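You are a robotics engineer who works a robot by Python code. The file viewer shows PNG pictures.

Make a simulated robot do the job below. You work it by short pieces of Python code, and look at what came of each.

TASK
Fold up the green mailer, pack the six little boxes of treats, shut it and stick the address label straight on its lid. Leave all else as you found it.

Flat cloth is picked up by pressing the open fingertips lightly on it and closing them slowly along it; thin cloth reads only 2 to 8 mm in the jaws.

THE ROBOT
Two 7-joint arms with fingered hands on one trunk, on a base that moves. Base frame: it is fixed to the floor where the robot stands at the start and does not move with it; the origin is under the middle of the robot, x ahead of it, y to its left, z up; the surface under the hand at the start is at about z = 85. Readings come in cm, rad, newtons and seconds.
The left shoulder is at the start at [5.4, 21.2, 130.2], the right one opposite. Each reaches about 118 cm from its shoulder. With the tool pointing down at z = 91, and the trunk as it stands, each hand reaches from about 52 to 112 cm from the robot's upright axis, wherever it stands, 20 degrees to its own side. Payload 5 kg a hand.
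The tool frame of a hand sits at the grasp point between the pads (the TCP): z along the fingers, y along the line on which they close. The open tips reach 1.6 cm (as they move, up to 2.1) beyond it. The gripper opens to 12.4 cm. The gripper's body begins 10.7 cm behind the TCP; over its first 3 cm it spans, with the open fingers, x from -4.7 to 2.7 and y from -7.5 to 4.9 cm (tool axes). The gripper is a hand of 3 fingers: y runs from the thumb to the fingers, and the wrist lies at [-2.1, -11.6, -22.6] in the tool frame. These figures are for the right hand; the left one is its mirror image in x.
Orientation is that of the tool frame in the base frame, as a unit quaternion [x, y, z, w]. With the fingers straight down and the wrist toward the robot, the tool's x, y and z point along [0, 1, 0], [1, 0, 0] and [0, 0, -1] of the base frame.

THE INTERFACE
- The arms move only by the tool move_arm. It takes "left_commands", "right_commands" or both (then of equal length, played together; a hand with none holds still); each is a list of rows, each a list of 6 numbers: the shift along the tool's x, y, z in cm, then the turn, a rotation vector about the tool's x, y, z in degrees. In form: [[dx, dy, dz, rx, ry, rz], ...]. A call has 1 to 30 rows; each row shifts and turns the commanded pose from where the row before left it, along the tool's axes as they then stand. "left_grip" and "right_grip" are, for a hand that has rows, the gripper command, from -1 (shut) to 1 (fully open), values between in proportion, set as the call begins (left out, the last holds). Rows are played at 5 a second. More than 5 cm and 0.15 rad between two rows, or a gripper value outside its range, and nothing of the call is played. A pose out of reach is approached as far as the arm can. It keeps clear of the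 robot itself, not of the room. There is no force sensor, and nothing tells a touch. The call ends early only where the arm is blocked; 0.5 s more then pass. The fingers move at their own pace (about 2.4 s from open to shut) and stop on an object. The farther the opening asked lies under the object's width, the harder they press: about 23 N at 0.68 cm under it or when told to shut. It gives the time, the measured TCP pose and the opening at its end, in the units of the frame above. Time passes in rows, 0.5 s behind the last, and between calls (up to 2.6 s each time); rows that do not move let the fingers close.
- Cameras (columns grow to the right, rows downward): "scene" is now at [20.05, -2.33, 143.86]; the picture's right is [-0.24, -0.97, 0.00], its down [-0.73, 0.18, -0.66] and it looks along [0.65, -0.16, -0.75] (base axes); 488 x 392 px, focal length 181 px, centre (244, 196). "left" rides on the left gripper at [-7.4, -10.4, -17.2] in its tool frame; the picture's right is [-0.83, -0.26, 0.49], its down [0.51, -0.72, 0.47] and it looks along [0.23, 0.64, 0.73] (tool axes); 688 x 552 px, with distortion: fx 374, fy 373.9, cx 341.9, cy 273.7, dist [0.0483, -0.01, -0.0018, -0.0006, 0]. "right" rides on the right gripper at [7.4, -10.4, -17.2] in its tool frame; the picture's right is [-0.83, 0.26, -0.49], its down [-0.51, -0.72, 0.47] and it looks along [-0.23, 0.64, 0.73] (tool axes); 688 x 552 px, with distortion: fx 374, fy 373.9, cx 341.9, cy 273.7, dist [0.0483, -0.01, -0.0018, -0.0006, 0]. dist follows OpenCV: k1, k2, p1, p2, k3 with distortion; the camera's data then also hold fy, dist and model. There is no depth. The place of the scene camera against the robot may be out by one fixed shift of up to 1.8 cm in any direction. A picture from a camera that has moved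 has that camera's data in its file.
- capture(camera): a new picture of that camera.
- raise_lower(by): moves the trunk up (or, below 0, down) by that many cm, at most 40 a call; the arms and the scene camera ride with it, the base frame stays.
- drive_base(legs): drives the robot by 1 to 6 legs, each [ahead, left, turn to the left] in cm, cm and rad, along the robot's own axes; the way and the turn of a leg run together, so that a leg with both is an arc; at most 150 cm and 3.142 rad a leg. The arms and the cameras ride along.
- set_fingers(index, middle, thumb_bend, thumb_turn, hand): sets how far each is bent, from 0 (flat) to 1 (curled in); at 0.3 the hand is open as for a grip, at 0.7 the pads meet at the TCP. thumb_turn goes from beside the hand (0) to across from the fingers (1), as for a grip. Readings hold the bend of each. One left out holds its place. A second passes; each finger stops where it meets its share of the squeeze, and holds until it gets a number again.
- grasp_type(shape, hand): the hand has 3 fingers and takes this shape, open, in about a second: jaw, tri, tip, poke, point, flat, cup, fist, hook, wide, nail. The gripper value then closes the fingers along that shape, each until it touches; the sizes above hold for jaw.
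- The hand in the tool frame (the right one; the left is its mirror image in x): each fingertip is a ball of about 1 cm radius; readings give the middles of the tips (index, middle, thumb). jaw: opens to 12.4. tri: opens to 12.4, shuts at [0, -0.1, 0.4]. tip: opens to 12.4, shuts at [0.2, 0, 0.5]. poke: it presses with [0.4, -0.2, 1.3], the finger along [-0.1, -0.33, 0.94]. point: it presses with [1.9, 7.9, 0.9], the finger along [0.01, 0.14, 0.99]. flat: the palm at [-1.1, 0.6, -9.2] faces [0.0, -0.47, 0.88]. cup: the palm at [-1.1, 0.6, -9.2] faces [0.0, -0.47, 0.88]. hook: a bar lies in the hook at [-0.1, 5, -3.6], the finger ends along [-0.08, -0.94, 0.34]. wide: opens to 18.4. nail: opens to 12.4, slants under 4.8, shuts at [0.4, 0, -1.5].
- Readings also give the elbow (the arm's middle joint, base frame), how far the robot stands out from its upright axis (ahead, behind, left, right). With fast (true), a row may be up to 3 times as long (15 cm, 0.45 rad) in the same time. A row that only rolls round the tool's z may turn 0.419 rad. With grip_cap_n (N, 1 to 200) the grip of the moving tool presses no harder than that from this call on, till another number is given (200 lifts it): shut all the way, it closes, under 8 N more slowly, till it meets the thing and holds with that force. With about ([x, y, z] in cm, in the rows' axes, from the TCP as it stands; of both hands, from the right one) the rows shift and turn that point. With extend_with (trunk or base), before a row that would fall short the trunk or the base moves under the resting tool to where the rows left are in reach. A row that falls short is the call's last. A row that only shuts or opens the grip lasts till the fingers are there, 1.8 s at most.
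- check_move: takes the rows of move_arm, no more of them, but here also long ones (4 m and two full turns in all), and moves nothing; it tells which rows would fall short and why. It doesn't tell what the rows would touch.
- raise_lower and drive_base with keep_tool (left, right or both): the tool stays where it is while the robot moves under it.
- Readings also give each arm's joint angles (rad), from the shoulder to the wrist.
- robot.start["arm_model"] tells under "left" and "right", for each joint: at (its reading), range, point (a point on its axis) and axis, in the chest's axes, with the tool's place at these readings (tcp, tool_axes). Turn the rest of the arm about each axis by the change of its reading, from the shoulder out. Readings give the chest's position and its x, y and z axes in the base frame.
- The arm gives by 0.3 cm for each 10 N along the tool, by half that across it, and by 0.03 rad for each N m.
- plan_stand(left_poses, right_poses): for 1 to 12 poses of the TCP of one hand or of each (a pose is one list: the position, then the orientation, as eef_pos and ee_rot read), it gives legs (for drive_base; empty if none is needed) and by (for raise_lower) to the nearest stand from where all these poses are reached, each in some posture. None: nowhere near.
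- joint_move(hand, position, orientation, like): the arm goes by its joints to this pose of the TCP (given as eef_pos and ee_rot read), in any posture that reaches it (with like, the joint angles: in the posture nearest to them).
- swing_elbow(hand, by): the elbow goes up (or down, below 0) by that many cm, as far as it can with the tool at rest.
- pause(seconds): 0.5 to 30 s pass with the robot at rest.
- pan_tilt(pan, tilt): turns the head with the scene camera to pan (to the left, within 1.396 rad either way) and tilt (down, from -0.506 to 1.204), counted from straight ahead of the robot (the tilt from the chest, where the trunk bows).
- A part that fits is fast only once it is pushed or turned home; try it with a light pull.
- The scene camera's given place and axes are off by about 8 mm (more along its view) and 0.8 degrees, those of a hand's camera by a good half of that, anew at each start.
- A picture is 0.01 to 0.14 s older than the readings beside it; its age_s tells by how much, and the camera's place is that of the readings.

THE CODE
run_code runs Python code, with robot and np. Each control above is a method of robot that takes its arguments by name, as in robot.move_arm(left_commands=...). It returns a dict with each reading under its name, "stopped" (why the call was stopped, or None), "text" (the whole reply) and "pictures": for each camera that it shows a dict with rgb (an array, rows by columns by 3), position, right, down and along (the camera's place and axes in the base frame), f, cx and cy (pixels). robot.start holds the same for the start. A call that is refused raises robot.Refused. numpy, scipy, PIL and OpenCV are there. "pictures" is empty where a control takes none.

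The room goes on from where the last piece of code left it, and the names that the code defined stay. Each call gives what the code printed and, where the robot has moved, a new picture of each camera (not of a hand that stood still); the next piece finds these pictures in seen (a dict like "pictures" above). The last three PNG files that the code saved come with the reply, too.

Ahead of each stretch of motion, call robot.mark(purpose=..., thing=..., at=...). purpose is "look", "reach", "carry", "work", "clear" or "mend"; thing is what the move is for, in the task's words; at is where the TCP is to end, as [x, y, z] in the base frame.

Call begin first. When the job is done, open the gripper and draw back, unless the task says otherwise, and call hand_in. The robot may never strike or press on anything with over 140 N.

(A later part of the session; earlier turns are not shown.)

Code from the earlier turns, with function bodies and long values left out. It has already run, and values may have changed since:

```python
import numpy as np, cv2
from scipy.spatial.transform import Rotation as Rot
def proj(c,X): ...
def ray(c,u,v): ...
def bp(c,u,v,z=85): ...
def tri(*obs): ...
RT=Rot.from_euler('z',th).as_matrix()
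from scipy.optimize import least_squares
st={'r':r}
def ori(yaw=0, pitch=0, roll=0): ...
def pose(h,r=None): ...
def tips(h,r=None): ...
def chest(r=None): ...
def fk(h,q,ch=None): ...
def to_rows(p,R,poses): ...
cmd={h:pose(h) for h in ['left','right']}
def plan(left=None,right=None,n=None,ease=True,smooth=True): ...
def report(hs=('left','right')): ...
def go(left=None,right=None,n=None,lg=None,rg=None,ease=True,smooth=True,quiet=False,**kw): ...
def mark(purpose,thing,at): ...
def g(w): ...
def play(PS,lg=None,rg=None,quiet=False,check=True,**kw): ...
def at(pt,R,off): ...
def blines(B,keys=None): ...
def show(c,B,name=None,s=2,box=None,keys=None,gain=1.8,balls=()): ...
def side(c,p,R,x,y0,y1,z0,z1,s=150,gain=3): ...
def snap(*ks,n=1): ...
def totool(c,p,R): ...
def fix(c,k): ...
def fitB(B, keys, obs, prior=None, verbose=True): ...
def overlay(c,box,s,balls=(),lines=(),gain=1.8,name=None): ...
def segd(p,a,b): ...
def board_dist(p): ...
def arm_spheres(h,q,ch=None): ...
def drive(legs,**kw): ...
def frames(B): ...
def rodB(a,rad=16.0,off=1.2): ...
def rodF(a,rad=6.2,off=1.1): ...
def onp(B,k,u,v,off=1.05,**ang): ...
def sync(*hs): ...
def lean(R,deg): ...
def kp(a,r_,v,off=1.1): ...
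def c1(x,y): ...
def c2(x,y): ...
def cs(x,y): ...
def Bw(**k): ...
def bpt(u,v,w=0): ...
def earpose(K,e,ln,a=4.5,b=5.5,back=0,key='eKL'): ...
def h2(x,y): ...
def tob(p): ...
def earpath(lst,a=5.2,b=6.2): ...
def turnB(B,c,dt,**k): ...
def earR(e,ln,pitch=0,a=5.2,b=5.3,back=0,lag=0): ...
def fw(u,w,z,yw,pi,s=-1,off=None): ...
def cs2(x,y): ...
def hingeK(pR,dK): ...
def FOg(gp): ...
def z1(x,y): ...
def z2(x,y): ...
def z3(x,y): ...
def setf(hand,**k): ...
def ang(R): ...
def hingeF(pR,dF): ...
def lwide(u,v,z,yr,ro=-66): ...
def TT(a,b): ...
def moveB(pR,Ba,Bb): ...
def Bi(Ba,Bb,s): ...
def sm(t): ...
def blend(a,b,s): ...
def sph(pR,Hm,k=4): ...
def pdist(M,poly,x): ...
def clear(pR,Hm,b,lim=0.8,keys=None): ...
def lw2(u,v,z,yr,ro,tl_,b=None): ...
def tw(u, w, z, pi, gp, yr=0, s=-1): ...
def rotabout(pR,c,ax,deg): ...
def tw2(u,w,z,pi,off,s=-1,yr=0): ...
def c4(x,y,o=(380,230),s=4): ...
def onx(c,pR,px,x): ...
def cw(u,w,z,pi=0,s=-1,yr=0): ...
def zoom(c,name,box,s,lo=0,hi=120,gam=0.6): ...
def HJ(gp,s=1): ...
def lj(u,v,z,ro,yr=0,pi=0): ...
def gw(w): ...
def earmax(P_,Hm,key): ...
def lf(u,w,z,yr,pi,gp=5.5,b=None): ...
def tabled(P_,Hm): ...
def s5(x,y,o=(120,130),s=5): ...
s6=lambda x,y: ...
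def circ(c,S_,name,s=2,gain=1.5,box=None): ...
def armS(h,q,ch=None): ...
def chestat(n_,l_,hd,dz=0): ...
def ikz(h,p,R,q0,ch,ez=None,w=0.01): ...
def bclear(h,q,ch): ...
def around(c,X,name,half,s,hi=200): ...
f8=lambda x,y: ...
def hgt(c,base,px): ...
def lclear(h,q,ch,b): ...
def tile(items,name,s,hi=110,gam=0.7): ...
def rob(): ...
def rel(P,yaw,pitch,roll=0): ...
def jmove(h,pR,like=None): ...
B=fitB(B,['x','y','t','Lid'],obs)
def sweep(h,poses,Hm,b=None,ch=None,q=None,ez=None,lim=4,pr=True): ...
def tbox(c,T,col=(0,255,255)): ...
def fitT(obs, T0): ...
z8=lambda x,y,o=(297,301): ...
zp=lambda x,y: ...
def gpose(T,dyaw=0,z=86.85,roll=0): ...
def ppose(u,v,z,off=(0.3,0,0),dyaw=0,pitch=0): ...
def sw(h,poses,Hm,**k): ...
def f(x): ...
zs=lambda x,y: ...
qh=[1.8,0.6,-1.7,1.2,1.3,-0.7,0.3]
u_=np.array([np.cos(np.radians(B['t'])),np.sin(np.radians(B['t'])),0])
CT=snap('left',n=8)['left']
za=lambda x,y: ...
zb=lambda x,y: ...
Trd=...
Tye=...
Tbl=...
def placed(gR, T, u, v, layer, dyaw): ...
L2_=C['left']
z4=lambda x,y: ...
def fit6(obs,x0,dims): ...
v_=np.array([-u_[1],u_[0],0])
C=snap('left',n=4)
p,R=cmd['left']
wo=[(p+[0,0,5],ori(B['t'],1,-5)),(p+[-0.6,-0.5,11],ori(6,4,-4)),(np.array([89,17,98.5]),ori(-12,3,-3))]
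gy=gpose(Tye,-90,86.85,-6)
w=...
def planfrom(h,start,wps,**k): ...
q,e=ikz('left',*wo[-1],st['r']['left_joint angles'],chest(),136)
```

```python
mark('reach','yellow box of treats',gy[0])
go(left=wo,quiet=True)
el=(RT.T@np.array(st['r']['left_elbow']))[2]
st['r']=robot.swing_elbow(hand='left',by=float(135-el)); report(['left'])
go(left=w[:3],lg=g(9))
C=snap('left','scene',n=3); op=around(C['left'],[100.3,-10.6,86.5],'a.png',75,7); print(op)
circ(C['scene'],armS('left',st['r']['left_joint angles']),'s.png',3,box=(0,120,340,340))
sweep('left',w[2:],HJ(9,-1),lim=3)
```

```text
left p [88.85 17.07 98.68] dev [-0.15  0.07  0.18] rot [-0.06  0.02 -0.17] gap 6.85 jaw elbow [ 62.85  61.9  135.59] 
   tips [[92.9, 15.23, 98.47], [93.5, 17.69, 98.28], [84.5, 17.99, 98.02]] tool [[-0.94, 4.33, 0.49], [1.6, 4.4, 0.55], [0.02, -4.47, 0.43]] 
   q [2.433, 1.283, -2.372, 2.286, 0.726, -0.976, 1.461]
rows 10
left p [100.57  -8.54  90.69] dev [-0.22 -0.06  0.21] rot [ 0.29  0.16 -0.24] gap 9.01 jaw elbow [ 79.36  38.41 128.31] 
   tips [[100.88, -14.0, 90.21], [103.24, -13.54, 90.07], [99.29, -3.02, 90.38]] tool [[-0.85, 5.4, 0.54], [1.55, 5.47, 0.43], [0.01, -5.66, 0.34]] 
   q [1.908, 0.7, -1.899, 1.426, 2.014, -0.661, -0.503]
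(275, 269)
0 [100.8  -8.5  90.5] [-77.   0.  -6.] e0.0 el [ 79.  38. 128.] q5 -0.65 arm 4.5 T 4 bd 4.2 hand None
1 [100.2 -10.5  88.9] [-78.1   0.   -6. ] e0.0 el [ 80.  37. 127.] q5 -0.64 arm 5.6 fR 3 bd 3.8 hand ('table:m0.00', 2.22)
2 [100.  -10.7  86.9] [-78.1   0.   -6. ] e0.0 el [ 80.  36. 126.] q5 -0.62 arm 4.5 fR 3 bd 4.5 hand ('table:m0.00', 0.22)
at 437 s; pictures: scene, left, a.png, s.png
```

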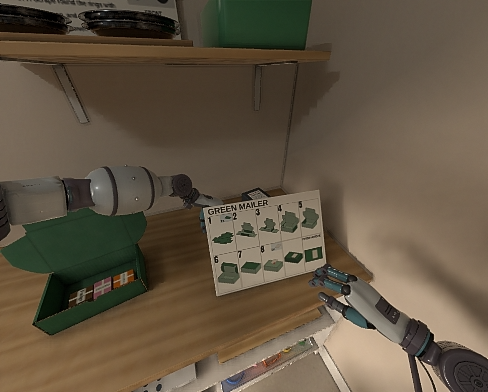

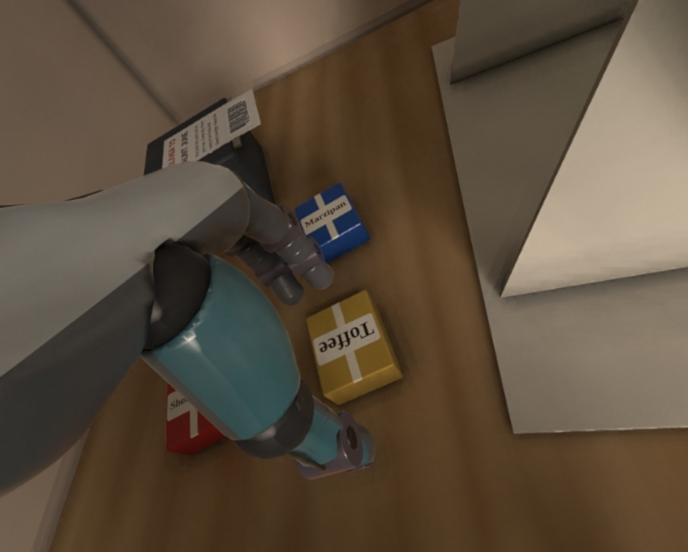

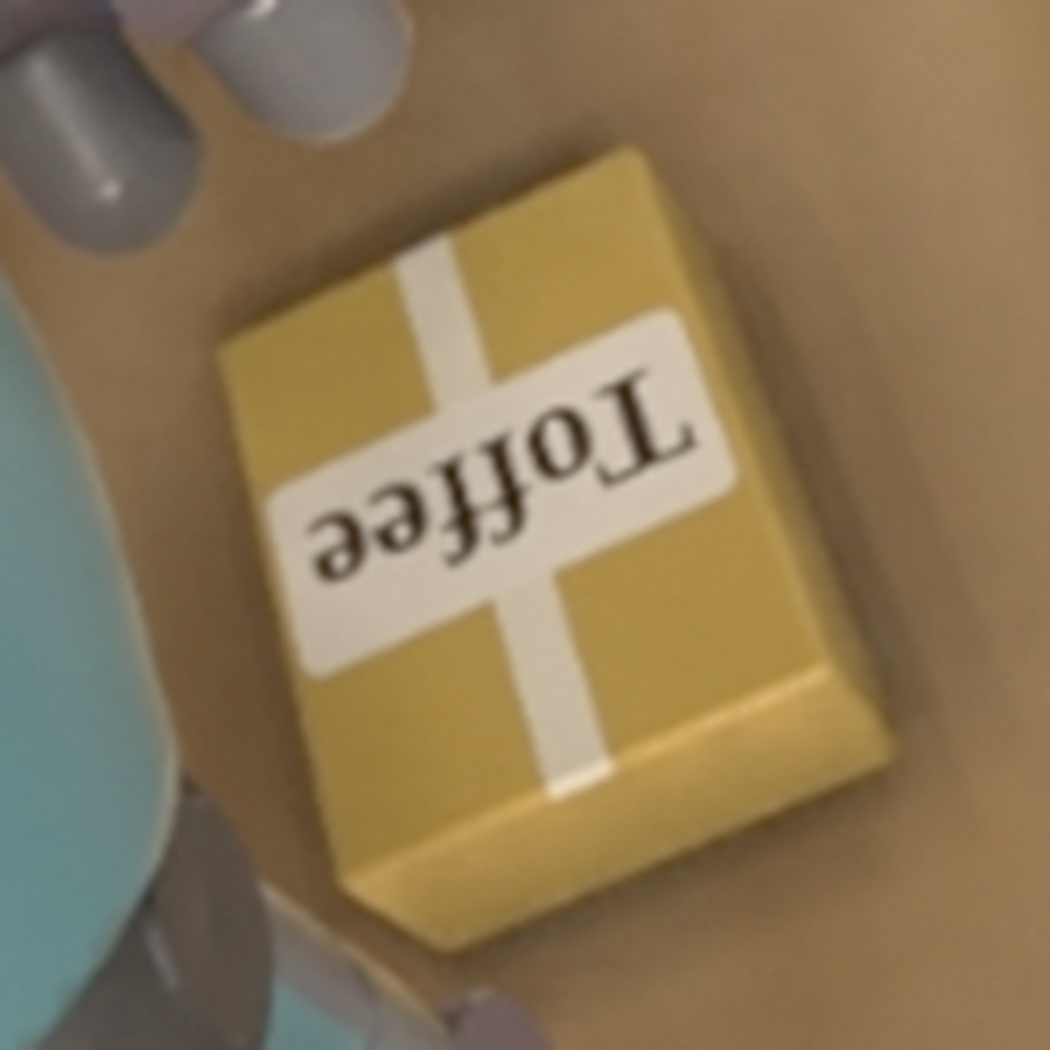

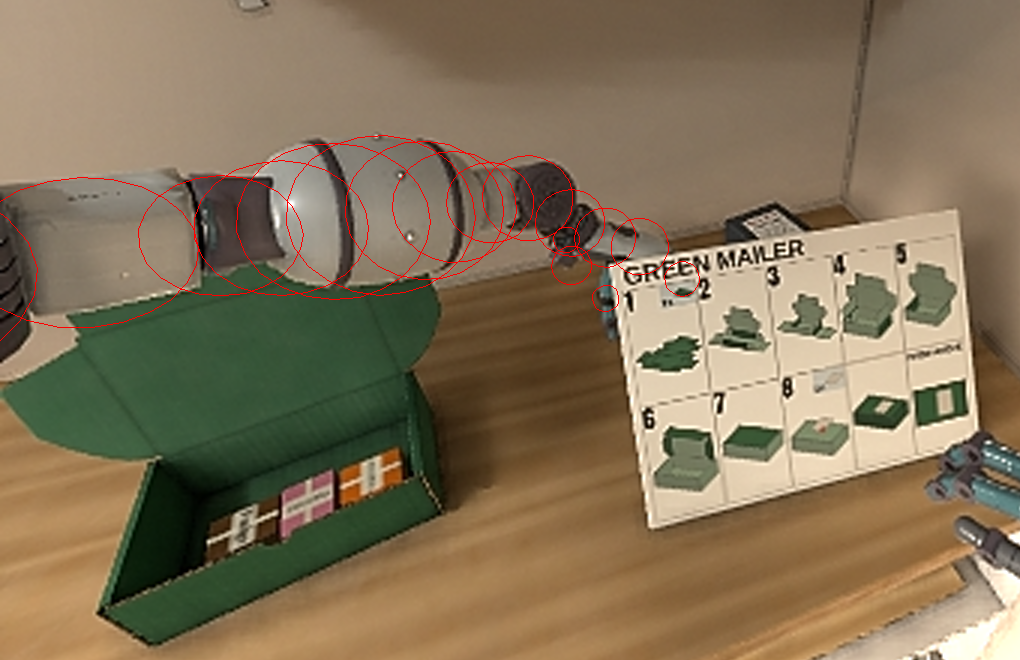

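```python
CY=snap('left',n=8)['left']; z7=lambda x,y: s5(x,y,op,7)
Tye=fitT([(CY,1,1,1,*z7(340,886)),(CY,1,-1,1,*z7(218,352)),(CY,-1,-1,1,*z7(636,144)),(CY,-1,1,1,*z7(830,668)),(CY,-1,1,0,*z7(896,756)),(CY,1,1,0,*z7(446,956))],(100.5,-11,12,4.95,6.15,2.3))
gy=gpose(Tye,-90,86.85,-6); gy=(gy[0]+[0.15,0,0],gy[1])
go(left=[(gy[0]+[0.2,0.3,2.0],gy[1]),gy],n=3,quiet=True)
go(left=[gy],n=1,lg=-1,grip_cap_n=8)
CY2=snap('left',n=8)['left']; zoom(CY2,'a.png',(0,0,688,552),2,hi=180); zoom(CY,'b.png',(0,0,688,552),2,hi=180)
```

```text
T [100.34 -10.65  11.77   4.97   6.11   2.39] res [-0.   0.  -0.1 -0.5 -0.5  0.7 -0.1  0.3  0.9 -0.2 -0.2 -0.4]
rows 1
left p [100.01 -10.71  87.04] dev [-0.19 -0.    0.16] rot [0.14 0.12 0.19] gap 5.69 jaw elbow [ 79.88  35.83 125.89] 
   tips [[99.81, -14.39, 86.6], [102.22, -14.05, 86.5], [99.06, -6.61, 86.58]] tool [[-0.91, 3.56, 0.53], [1.52, 3.73, 0.37], [-0.03, -4.21, 0.48]] 
   q [1.848, 0.648, -1.894, 1.381, 2.007, -0.627, -0.525]
at 440 s; pictures: scene, left, a.png, b.png
```

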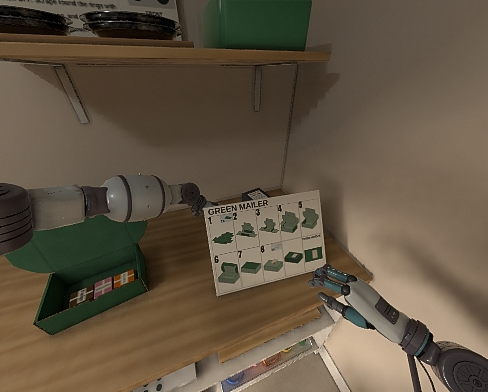

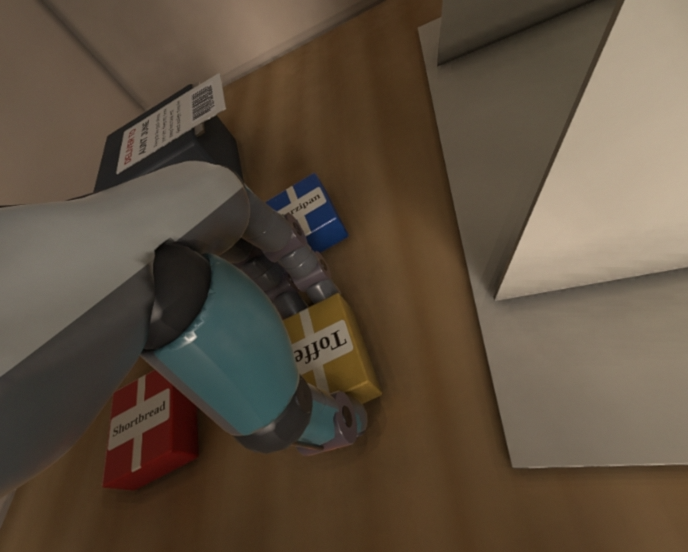

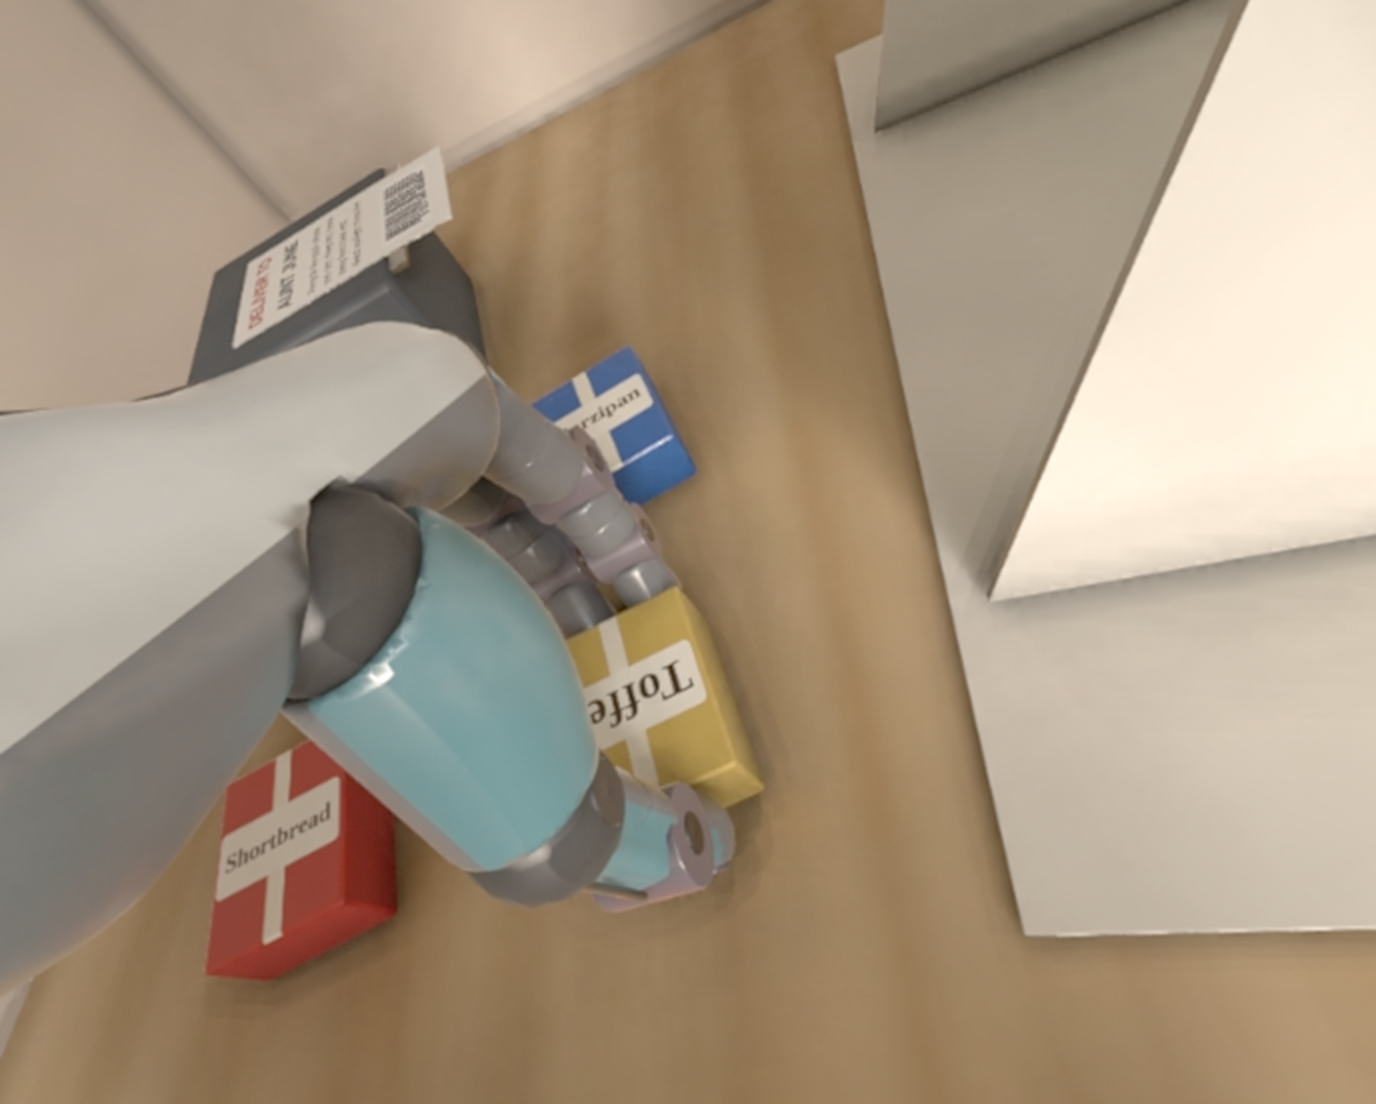

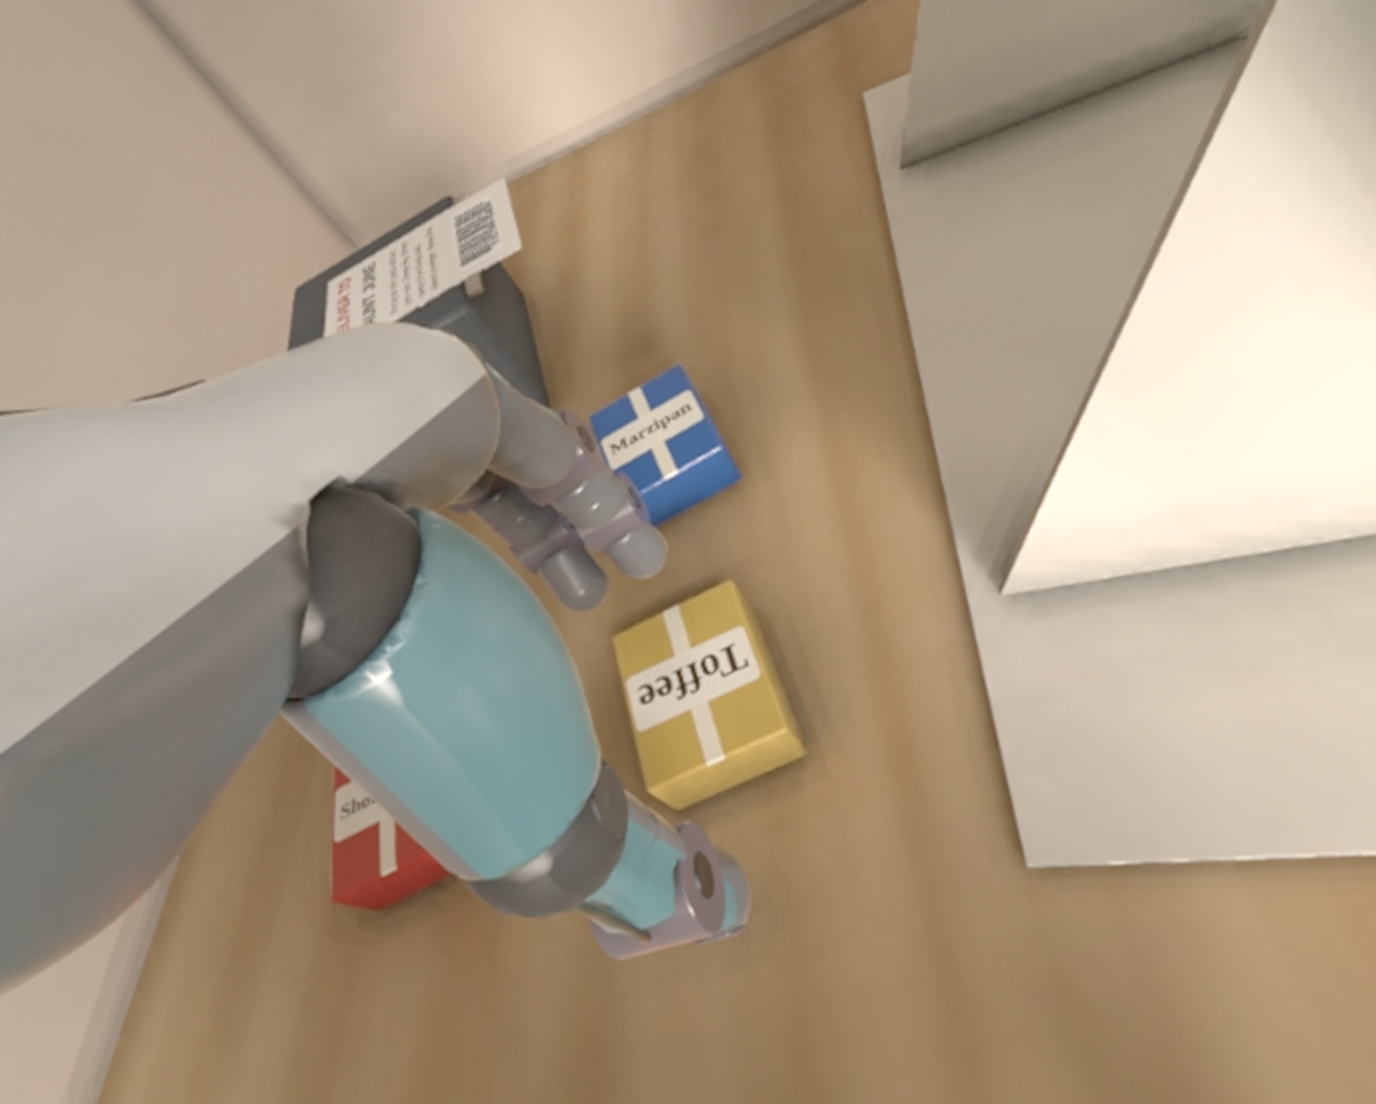

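```python
a=bp(CY2,*h2(990,598),85.3); b_=bp(CY2,*h2(1376,535),85.3); nrm=np.cross(b_-a,[0,0,1]); d=ray(CY2,*h2(1240,0)); o=CY2['position']
top=o+d*((a-o)@nrm)/(d@nrm); print(a,b_,top, bp(CY2,*h2(875,131),85.3), bp(CY2,*h2(1026,936),85.3), bp(CY2,*h2(835,55),85.3))
d=ray(CY,*h2(1270,0)); o=CY['position']; print(o+d*((a-o)@nrm)/(d@nrm))
for k,(p1,p2) in {'FR':((440,147),(504,179)),'FL':((453,217),(522,248)),'BR':((250,264),(328,281))}.items(): print(k,tri((CY2,*h2(*p1)),(CY,*h2(*p2))))
def actual(h):
    p,R=pose(h); return (p-[0,0,0.2],cmd[h][1])
py=placed(actual('left'),Tye,-0.6,5.9,1,-90); py=(py[0]+[0.15,0,0],py[1])
wb=[(gy[0]+[0.3,0.6,2.3],gy[1]),(gy[0]+[0.8,3.0,4.2],ori(-76,0,-6)),(np.array([99.5,-2.5,93.8]),ori(-65,0,-5)),(np.array([93,6,97]),ori(-40,1,-4)),(np.array([88.5,17,98.5]),ori(-12,3,-4))]
wp=[(np.array([87,30,98.8]),ori(4,3,-5)),(py[0]+[0,-1,7.8],ori(B['t'],1,-6)),(py[0]+[0,0,3.5],py[1]),py]
PS=plan(left=wb+wp); sw('left',PS['left'],HJ(6.1,-1),lim=3)
print(robot.check_move(left_commands=to_rows(*cmd['left'],PS['left']))['text'])
```

```text
[ 89.76 -11.91  85.3 ] [ 81.26 -10.94  85.3 ] [ 85.86 -11.46  99.25] [ 87.37 -37.15  85.3 ] [91.61 -3.58 85.3 ] [ 87.64 -45.7   85.3 ]
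[ 85.34 -11.4  101.75]
FR (array([108.12, -42.8 ,  91.32]), [0.009877118905376146, 0.009877118905376106])
FL (array([106.33, -34.75,  91.35]), [0.003970544586613042, 0.003970544586606076])
BR (array([120.63, -40.83,  91.24]), [0.08143940028471111, 0.08143940028473193])
0 [100.5 -10.   89.4] [-78.   0.  -6.] e0.0 el [ 80.  37. 127.] q5 -0.65 arm 5.2 T 4 bd 4.0 hand ('table:m0.00', 2.67)
2 [100.3  -4.5  92.9] [-69.4  -0.   -5.4] e0.0 el [ 78.  43. 131.] q5 -0.59 arm 4.8 T 4 bd 4.6 hand None
4 [97.2  0.9 95.3] [-55.4   0.3  -4.6] e0.0 el [ 74.  49. 134.] q5 -0.54 arm 8.2 T 3 bd 7.3 hand None
6 [93.  6. 97.] [-39.9   1.   -4. ] e0.0 el [ 70.  56. 133.] q5 -0.71 arm 8.9 fR 15 bd 8.1 hand None
8 [90.  12.1 98.1] [-23.5   2.2  -3.9] e0.0 el [ 65.  61. 132.] q5 -0.90 arm 8.0 fR 15 bd 12.8 hand None
10 [88.  19.5 98.6] [-8.6  3.  -4.2] e0.0 el [ 60.  65. 130.] q5 -1.06 arm 9.0 fR 15 bd 19.8 hand None
12 [87.  28.8 98.8] [ 2.5  3.  -4.9] e0.0 el [ 51.  69. 129.] q5 -1.10 arm 8.8 Lid 15 bd 26.1 hand None
14 [87.4 37.4 97.7] [ 8.5  1.4 -5.8] e0.0 el [ 45.  71. 128.] q5 -1.03 arm 6.7 Lid 15 bd 32.8 hand None
16 [87.4 39.2 92.1] [ 9.5  0.  -6. ] e0.0 el [ 45.  71. 128.] q5 -0.93 arm 5.2 Lid 15 bd 33.4 hand ('F:t1.00', 1.67)
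17 [87.4 39.2 89.4] [ 9.5  0.  -6. ] e0.0 el [ 46.  71. 128.] q5 -0.89 arm 4.8 Lid 15 bd 33.0 hand ('F:t1.50', 1.19)
every row is in reach
left fingertips at the last pose, as now bent (base frame): [[98.5, 9.5, 89.2], [98.9, 11.9, 89.0], [90.9, 11.5, 89.2]]
at 440 s; pictures: scene
```

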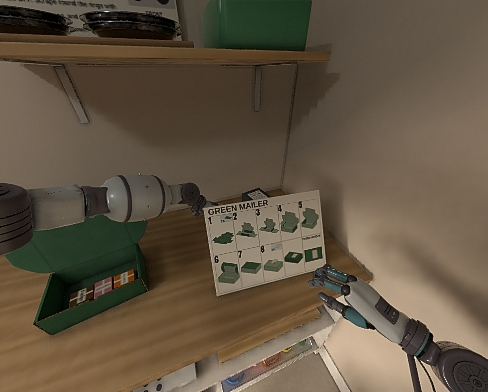

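```python
mark('carry','yellow box of treats into the mailer',py[0])
play(PS)
C=snap('left',n=4); zoom(C['left'],'a.png',(180,170,688,552),2.5,hi=110,gam=0.6)
```

```text
rows 18
left p [87.36 39.17 89.76] dev [-0.04 -0.08  0.35] rot [ 0.13  0.09 -0.1 ] gap 5.58 jaw elbow [ 46.02  70.8  127.51] 
   tips [[91.06, 38.88, 89.43], [90.59, 41.34, 89.17], [83.22, 38.35, 89.43]] tool [[-0.85, 3.61, 0.41], [1.67, 3.55, 0.42], [-0.1, -4.21, 0.35]] 
   q [2.07, 1.716, -2.14, 2.19, 0.637, -0.899, 1.398]
at 444 s; pictures: scene, left, a.png
```

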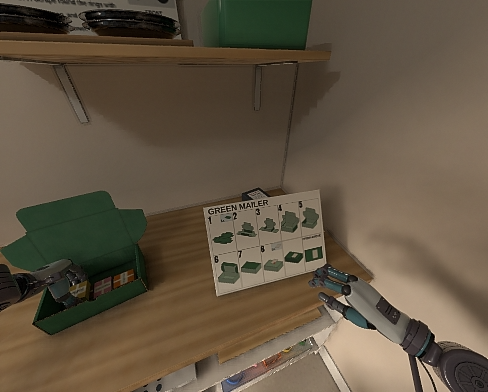

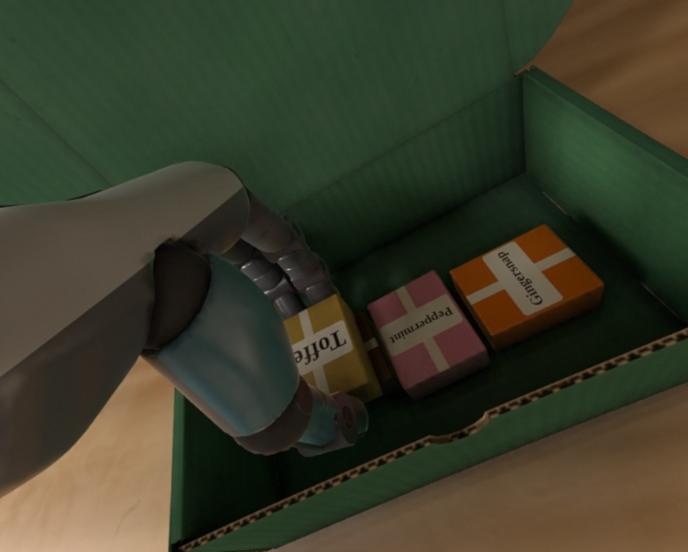

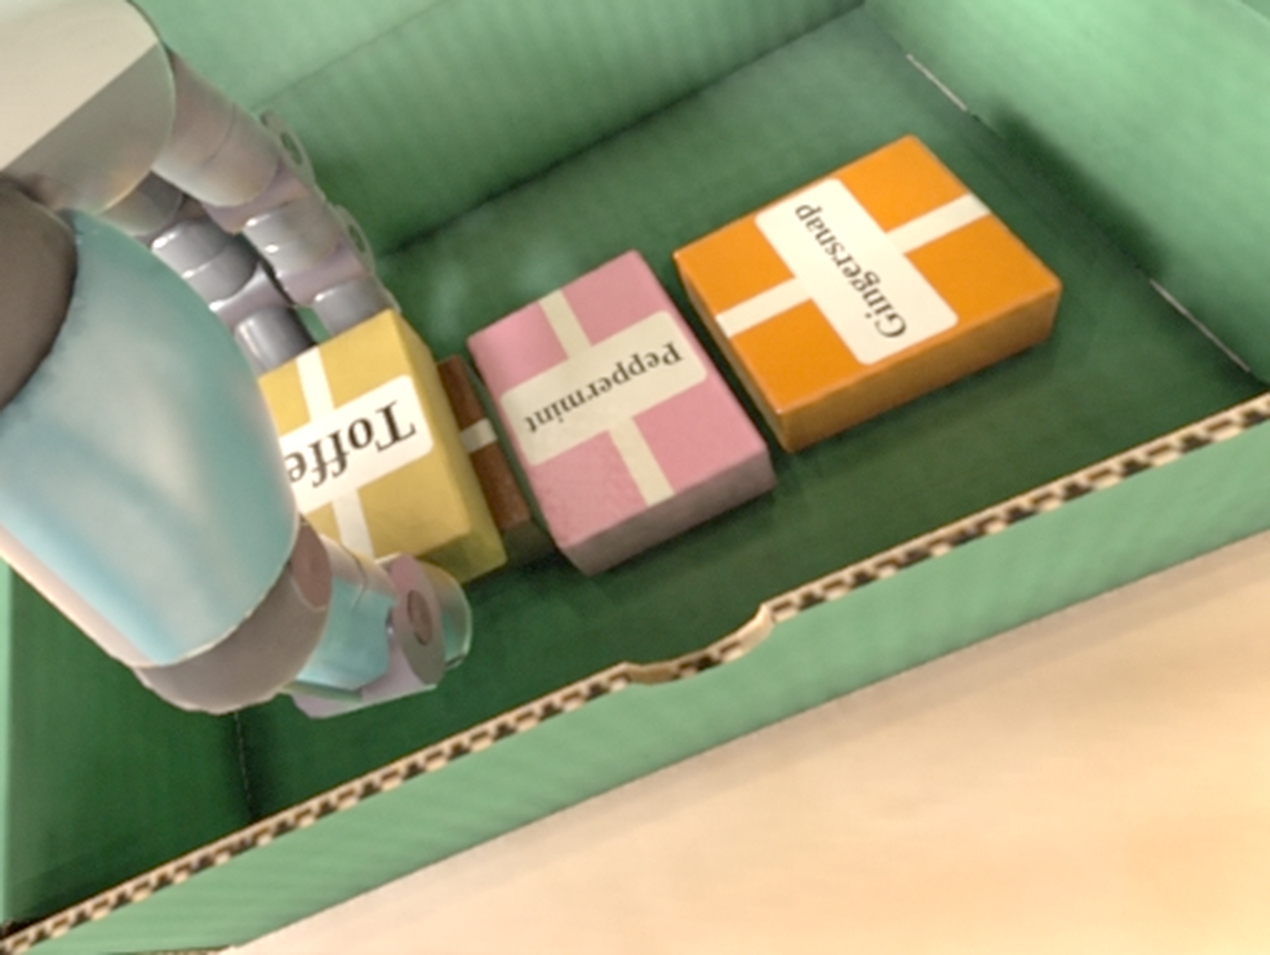

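```python
mark('clear','yellow box of treats',py[0]+[0,0,8])
go(left=[(py[0]+[0,0,-0.12],py[1])],n=1,quiet=True)
go(left=[cmd['left']],n=1,lg=g(7.6),quiet=True); print(st['r']['left_fingertips'])
p,R=cmd['left']
z2=lambda x,y: h2(x,y)
Trd=fitT([(CY2,1,1,1,*z2(206,973)),(CY2,-1,1,1,*z2(346,903)),(CY2,-1,1,0,*z2(398,914)),(CY2,1,1,0,*z2(272,980)),(CT,1,1,1,*za(142,326)),(CT,1,-1,1,*za(338,92)),(CT,-1,-1,1,*za(564,118)),(CT,-1,1,1,*za(355,368))],(112.9,-9.3,14,4.95,6.15,2.3))
wo=[(p+[0,0,3.5],ori(B['t'],0,-5)),(p+[-0.3,-1.5,8.6],ori(8,2,-4)),(np.array([87.5,28,98.8]),ori(2,3,-2)),(np.array([89.5,16,98.5]),ori(-13,3,0))]
sw('left',plan(left=wo)['left'],HJ(7.6,-1),lim=3)
gr=gpose(Trd,-90,86.85,5)
w=[(np.array([95,5,97.5]),ori(-35,1,1)),(np.array([104,-4,96]),ori(-56,0,3)),(gr[0]+[-1.3,-0.3,4.5],ori(-72,0,5)),(gr[0]+[0,0,2.0],gr[1]),gr]
q,e=ikz('left',*wo[-1],st['r']['left_joint angles'],chest(),138); print(q,e,fk('left',q)[2][3])
qy=sweep('left',planfrom('left',wo[-1],w),HJ(9,-1),q=q,lim=3)
```

```text
[[-0.81, 4.71, 0.6], [1.61, 4.66, 0.45], [0.01, -4.78, 0.37]]
T [112.66  -9.12  13.83   4.89   6.25   2.35] res [ 0.1  0.1 -0.8 -0.9  0.9 -0.3 -0.3 -0.3 -0.8  0.9  0.6  0.3 -0.1  0.1 -1.4  1.2]
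0 [87.4 39.2 91.8] [ 9.5  0.  -5.3] e0.0 el [ 45.  71. 128.] q5 -0.95 arm 5.2 Lid 15 bd 33.1 hand ('F:t1.00', 1.21)
2 [87.1 37.5 98. ] [ 7.7  2.1 -3.9] e0.0 el [ 45.  71. 127.] q5 -1.07 arm 7.2 Lid 15 bd 32.5 hand None
4 [87.4 29.2 98.8] [ 2.7  2.9 -2.2] e0.0 el [ 52.  69. 129.] q5 -1.14 arm 8.4 Lid 15 bd 25.5 hand None
6 [88.3 21.6 98.8] [-6.   3.1 -0.9] e0.0 el [ 59.  65. 130.] q5 -1.13 arm 8.7 Lid 15 bd 20.0 hand None
8 [89.5 16.  98.5] [-13.   3.   0.] e0.0 el [ 64.  62. 131.] q5 -1.09 arm 8.4 fR 15 bd 15.9 hand None
[ 2.49  1.19 -2.45  2.27  0.71 -0.98  1.51] 0.00021494294137979815 [ 65.32  59.74 137.96]
0 [90.4 13.3 98.3] [-17.9   2.6   0.3] e0.0 el [ 67.  58. 139.] q5 -0.92 arm 8.0 fR 15 bd 13.4 hand None
1 [91.9 10.1 98. ] [-24.2   2.    0.6] e0.0 el [ 70.  55. 140.] q5 -0.82 arm 7.9 fR 15 bd 10.5 hand None
2 [93.9  6.6 97.7] [-31.5   1.3   0.9] e0.0 el [ 72.  51. 142.] q5 -0.70 arm 8.9 fR 15 bd 8.0 hand None
3 [96.6  3.  97.3] [-39.3   0.9   1.4] e0.0 el [ 74.  47. 143.] q5 -0.57 arm 10.9 fR 14 bd 6.5 hand None
4 [100.   -0.5  96.8] [-47.2   0.5   2.2] e0.0 el [ 76.  41. 144.] q5 -0.41 arm 11.8 fR 13 bd 3.1 hand None
5 [103.6  -3.7  96.1] [-55.1   0.1   2.9] e0.0 el [ 78.  39. 142.] q5 -0.39 arm 10.0 T 3 bd 1.8 hand None
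6 [107.1  -6.9  94.7] [-62.5   0.1   3.8] e0.0 el [ 79.  37. 136.] q5 -0.46 arm 7.9 T 4 bd 3.8 hand None
7 [110.1  -9.2  92.4] [-69.3   0.    4.7] e0.0 el [ 81.  34. 131.] q5 -0.53 arm 6.3 T 4 bd 7.5 hand None
8 [112.2  -9.3  89.7] [-74.9  -0.    5. ] e0.0 el [ 81.  32. 127.] q5 -0.61 arm 4.5 T 5 bd 11.2 hand None
9 [112.4  -9.2  86.8] [-76.2  -0.    5. ] e0.0 el [ 81.  32. 125.] q5 -0.61 arm 2.9 fR 4 bd 11.4 hand ('table:i0.00', 0.25)
at 445 s; pictures: scene, left
```

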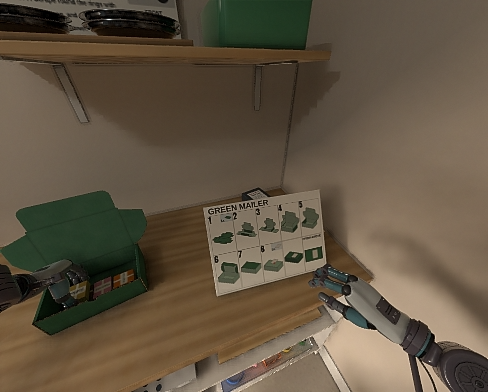

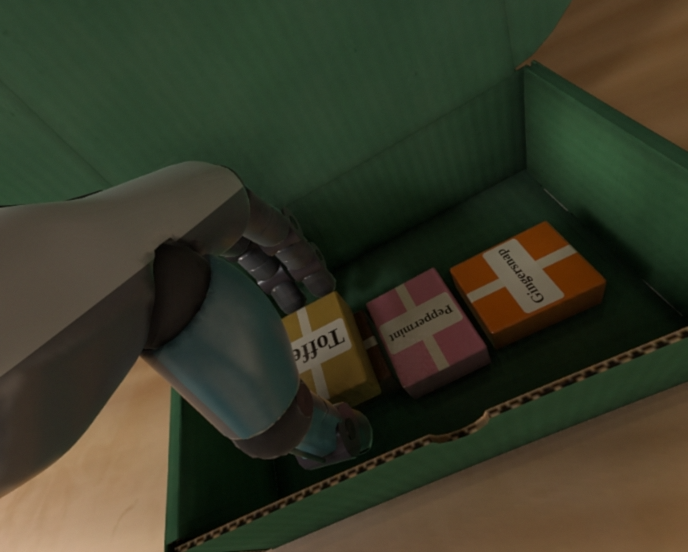

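```python
gr=at([Trd[0],Trd[1],86.9],ori(Trd[2]-90,-3,4),(0.3,0,0))
w=[(np.array([95.5,6,98.5]),ori(-35,0,0)),(np.array([105,-1,97]),ori(-57,-2,1)),(gr[0]+[-0.8,0.5,5.5],ori(-73,-3,4))]
qy=sweep('left',plan(left=wo+w)['left'],HJ(9,-1),lim=3)
for ez in (128,133):
    q,e=ikz('left',*w[-1],qy,chest(),ez); print(e,q); sweep('left',[w[-1],(gr[0]+[0,0,2],gr[1]),gr],HJ(9,-1),q=q,lim=3)
```

```text
0 [87.4 39.2 92. ] [ 9.5  0.  -5.2] e0.0 el [ 45.  71. 128.] q5 -0.95 arm 5.2 Lid 15 bd 33.1 hand ('F:t0.75', 0.84)
1 [87.3 38.9 95.5] [ 8.8  0.9 -4.6] e0.0 el [ 44.  71. 127.] q5 -1.01 arm 6.1 Lid 15 bd 33.3 hand ('Lid:m2.00', 1.76)
2 [87.1 37.5 98. ] [ 7.6  2.1 -3.9] e0.0 el [ 45.  71. 127.] q5 -1.07 arm 7.2 Lid 15 bd 32.5 hand ('Lid:m2.00', 2.67)
3 [87.2 34.  98.5] [ 5.2  2.5 -3.1] e0.0 el [ 48.  71. 128.] q5 -1.10 arm 7.8 Lid 15 bd 29.6 hand None
4 [87.4 29.1 98.8] [ 2.6  2.9 -2.2] e0.0 el [ 52.  69. 129.] q5 -1.14 arm 8.4 Lid 15 bd 25.4 hand None
5 [87.8 24.5 98.7] [-2.2  3.1 -1.4] e0.0 el [ 57.  67. 130.] q5 -1.14 arm 8.7 Lid 15 bd 22.0 hand None
6 [88.6 19.8 98.6] [-8.   3.1 -0.7] e0.0 el [ 61.  64. 131.] q5 -1.12 arm 8.6 fR 15 bd 18.8 hand None
7 [89.7 15.4 98.5] [-14.1   2.8   0. ] e0.0 el [ 64.  61. 131.] q5 -1.08 arm 8.4 fR 15 bd 15.4 hand None
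8 [91.5 11.4 98.5] [-22.3   1.7   0.1] e0.0 el [ 67.  59. 132.] q5 -0.99 arm 7.7 fR 15 bd 11.7 hand None
9 [93.9  7.8 98.5] [-30.3   0.6   0.1] e0.0 el [ 70.  56. 133.] q5 -0.88 arm 8.0 fR 15 bd 9.1 hand None
10 [96.7  4.8 98.5] [-38.3  -0.3   0.2] e0.0 el [ 72.  53. 134.] q5 -0.79 arm 9.5 fR 15 bd 8.0 hand None
11 [100.1   2.5  98.1] [-45.9  -0.9   0.6] e0.0 el [ 74.  50. 134.] q5 -0.71 arm 9.6 T 3 bd 6.1 hand None
12 [103.4   0.3  97.4] [-53.2  -1.6   0.9] e0.0 el [ 76.  46. 133.] q5 -0.68 arm 7.0 T 3 bd 5.5 hand None
13 [106.1  -2.1  96.6] [-59.5  -2.1   1.5] e0.0 el [ 78.  43. 132.] q5 -0.68 arm 5.5 T 4 bd 5.8 hand None
14 [108.3  -4.5  95.3] [-64.6  -2.4   2.5] e0.0 el [ 79.  40. 130.] q5 -0.70 arm 4.7 T 4 bd 6.7 hand None
15 [110.1  -6.7  93.8] [-69.2  -2.7   3.3] e0.0 el [ 80.  37. 128.] q5 -0.72 arm 4.6 T 4 bd 8.1 hand None
16 [111.6  -8.7  92.4] [-73.  -3.   4.] e0.0 el [ 80.  33. 126.] q5 -0.75 arm 5.1 T 5 bd 9.7 hand None
0.00013739479300297624 [ 1.92  0.59 -1.87  1.18  1.89 -0.71 -0.49]
0 [111.6  -8.7  92.4] [-73.  -3.   4.] e0.0 el [ 81.  33. 128.] q5 -0.71 arm 5.6 T 5 bd 9.7 hand None
1 [112.4  -9.2  88.9] [-76.2  -3.    4. ] e0.0 el [ 81.  31. 125.] q5 -0.72 arm 4.6 T 5 bd 11.4 hand ('table:i0.00', 2.03)
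2 [112.4  -9.2  86.9] [-76.2  -3.    4. ] e0.0 el [ 81.  31. 124.] q5 -0.70 arm 3.3 fR 4 bd 10.9 hand ('table:i0.00', 0.03)
0.0008838273570528972 [ 2.05  0.53 -2.14  1.18  2.16 -0.58 -0.59]
0 [111.6  -8.7  92.4] [-73.  -3.   4.] e0.0 el [ 81.  31. 133.] q5 -0.58 arm 7.2 T 4 bd 9.7 hand None
1 [112.4  -9.2  88.9] [-76.2  -3.    4. ] e0.0 el [ 81.  29. 129.] q5 -0.61 arm 5.9 T 5 bd 11.4 hand ('table:i0.00', 2.03)
2 [112.4  -9.2  86.9] [-76.2  -3.    4. ] e0.0 el [ 81.  29. 128.] q5 -0.60 arm 4.8 fR 4 bd 10.8 hand ('table:i0.00', 0.03)
at 445 s; pictures: none, as the robot has not moved
```

```python
gr=at([Trd[0],Trd[1],86.85],ori(Trd[2]-90,-1,3),(0.3,0,0))
w=[(np.array([95.5,6,98.5]),ori(-35,0,0)),(np.array([105,-1,97.2]),ori(-57,-2,1)),(gr[0]+[-0.8,0.5,5.5],ori(-73,-3,3))]
mark('reach','red box of treats',gr[0])
go(left=wo[:2],quiet=True); go(left=wo[2:]+w,lg=g(9))
el=(RT.T@np.array(st['r']['left_elbow']))[2]
st['r']=robot.swing_elbow(hand='left',by=float(133.5-el)); report(['left'])
CR=snap('left',n=8)['left']; op=around(CR,[112.7,-9.1,86.5],'a.png',75,7); print(op); zoom(CR,'b.png',(0,0,688,552),2,hi=180)
sweep('left',[w[-1],(gr[0]+[0,0,2],gr[1]),gr],HJ(9,-1),lim=3)
```

```text
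rows 15
left p [111.42  -8.78  92.51] dev [-0.15 -0.09  0.18] rot [ 0.02 -0.08 -0.05] gap 8.88 jaw elbow [ 80.65  33.01 127.45] 
   tips [[112.24, -14.05, 91.68], [114.63, -13.56, 91.87], [109.85, -3.4, 92.46]] tool [[-0.79, 5.31, 0.51], [1.64, 5.54, 0.44], [0.06, -5.6, 0.35]] 
   q [1.88, 0.585, -1.822, 1.159, 1.883, -0.735, -0.511]
left p [111.51  -8.71  92.59] dev [-0.06 -0.02  0.26] rot [-0.01  0.03 -0.05] gap 8.88 jaw elbow [ 80.55  30.52 133.45] 
   tips [[112.34, -13.97, 91.76], [114.72, -13.49, 91.95], [109.94, -3.32, 92.54]] tool [[-0.79, 5.31, 0.51], [1.64, 5.54, 0.44], [0.06, -5.6, 0.35]] 
   q [2.061, 0.524, -2.166, 1.169, 2.224, -0.585, -0.628]
(278, 293)
0 [111.6  -8.7  92.3] [-73.  -3.   3.] e0.0 el [ 81.  30. 133.] q5 -0.59 arm 7.3 T 4 bd 10.0 hand None
1 [112.4  -9.2  88.8] [-76.2  -1.    3. ] e0.0 el [ 81.  30. 129.] q5 -0.60 arm 5.2 T 5 bd 11.9 hand ('table:i0.00', 2.19)
2 [112.4  -9.2  86.8] [-76.2  -1.    3. ] e0.0 el [ 81.  29. 128.] q5 -0.59 arm 4.1 fR 4 bd 11.3 hand ('table:i0.00', 0.19)
at 451 s; pictures: scene, left, a.png, b.png
```

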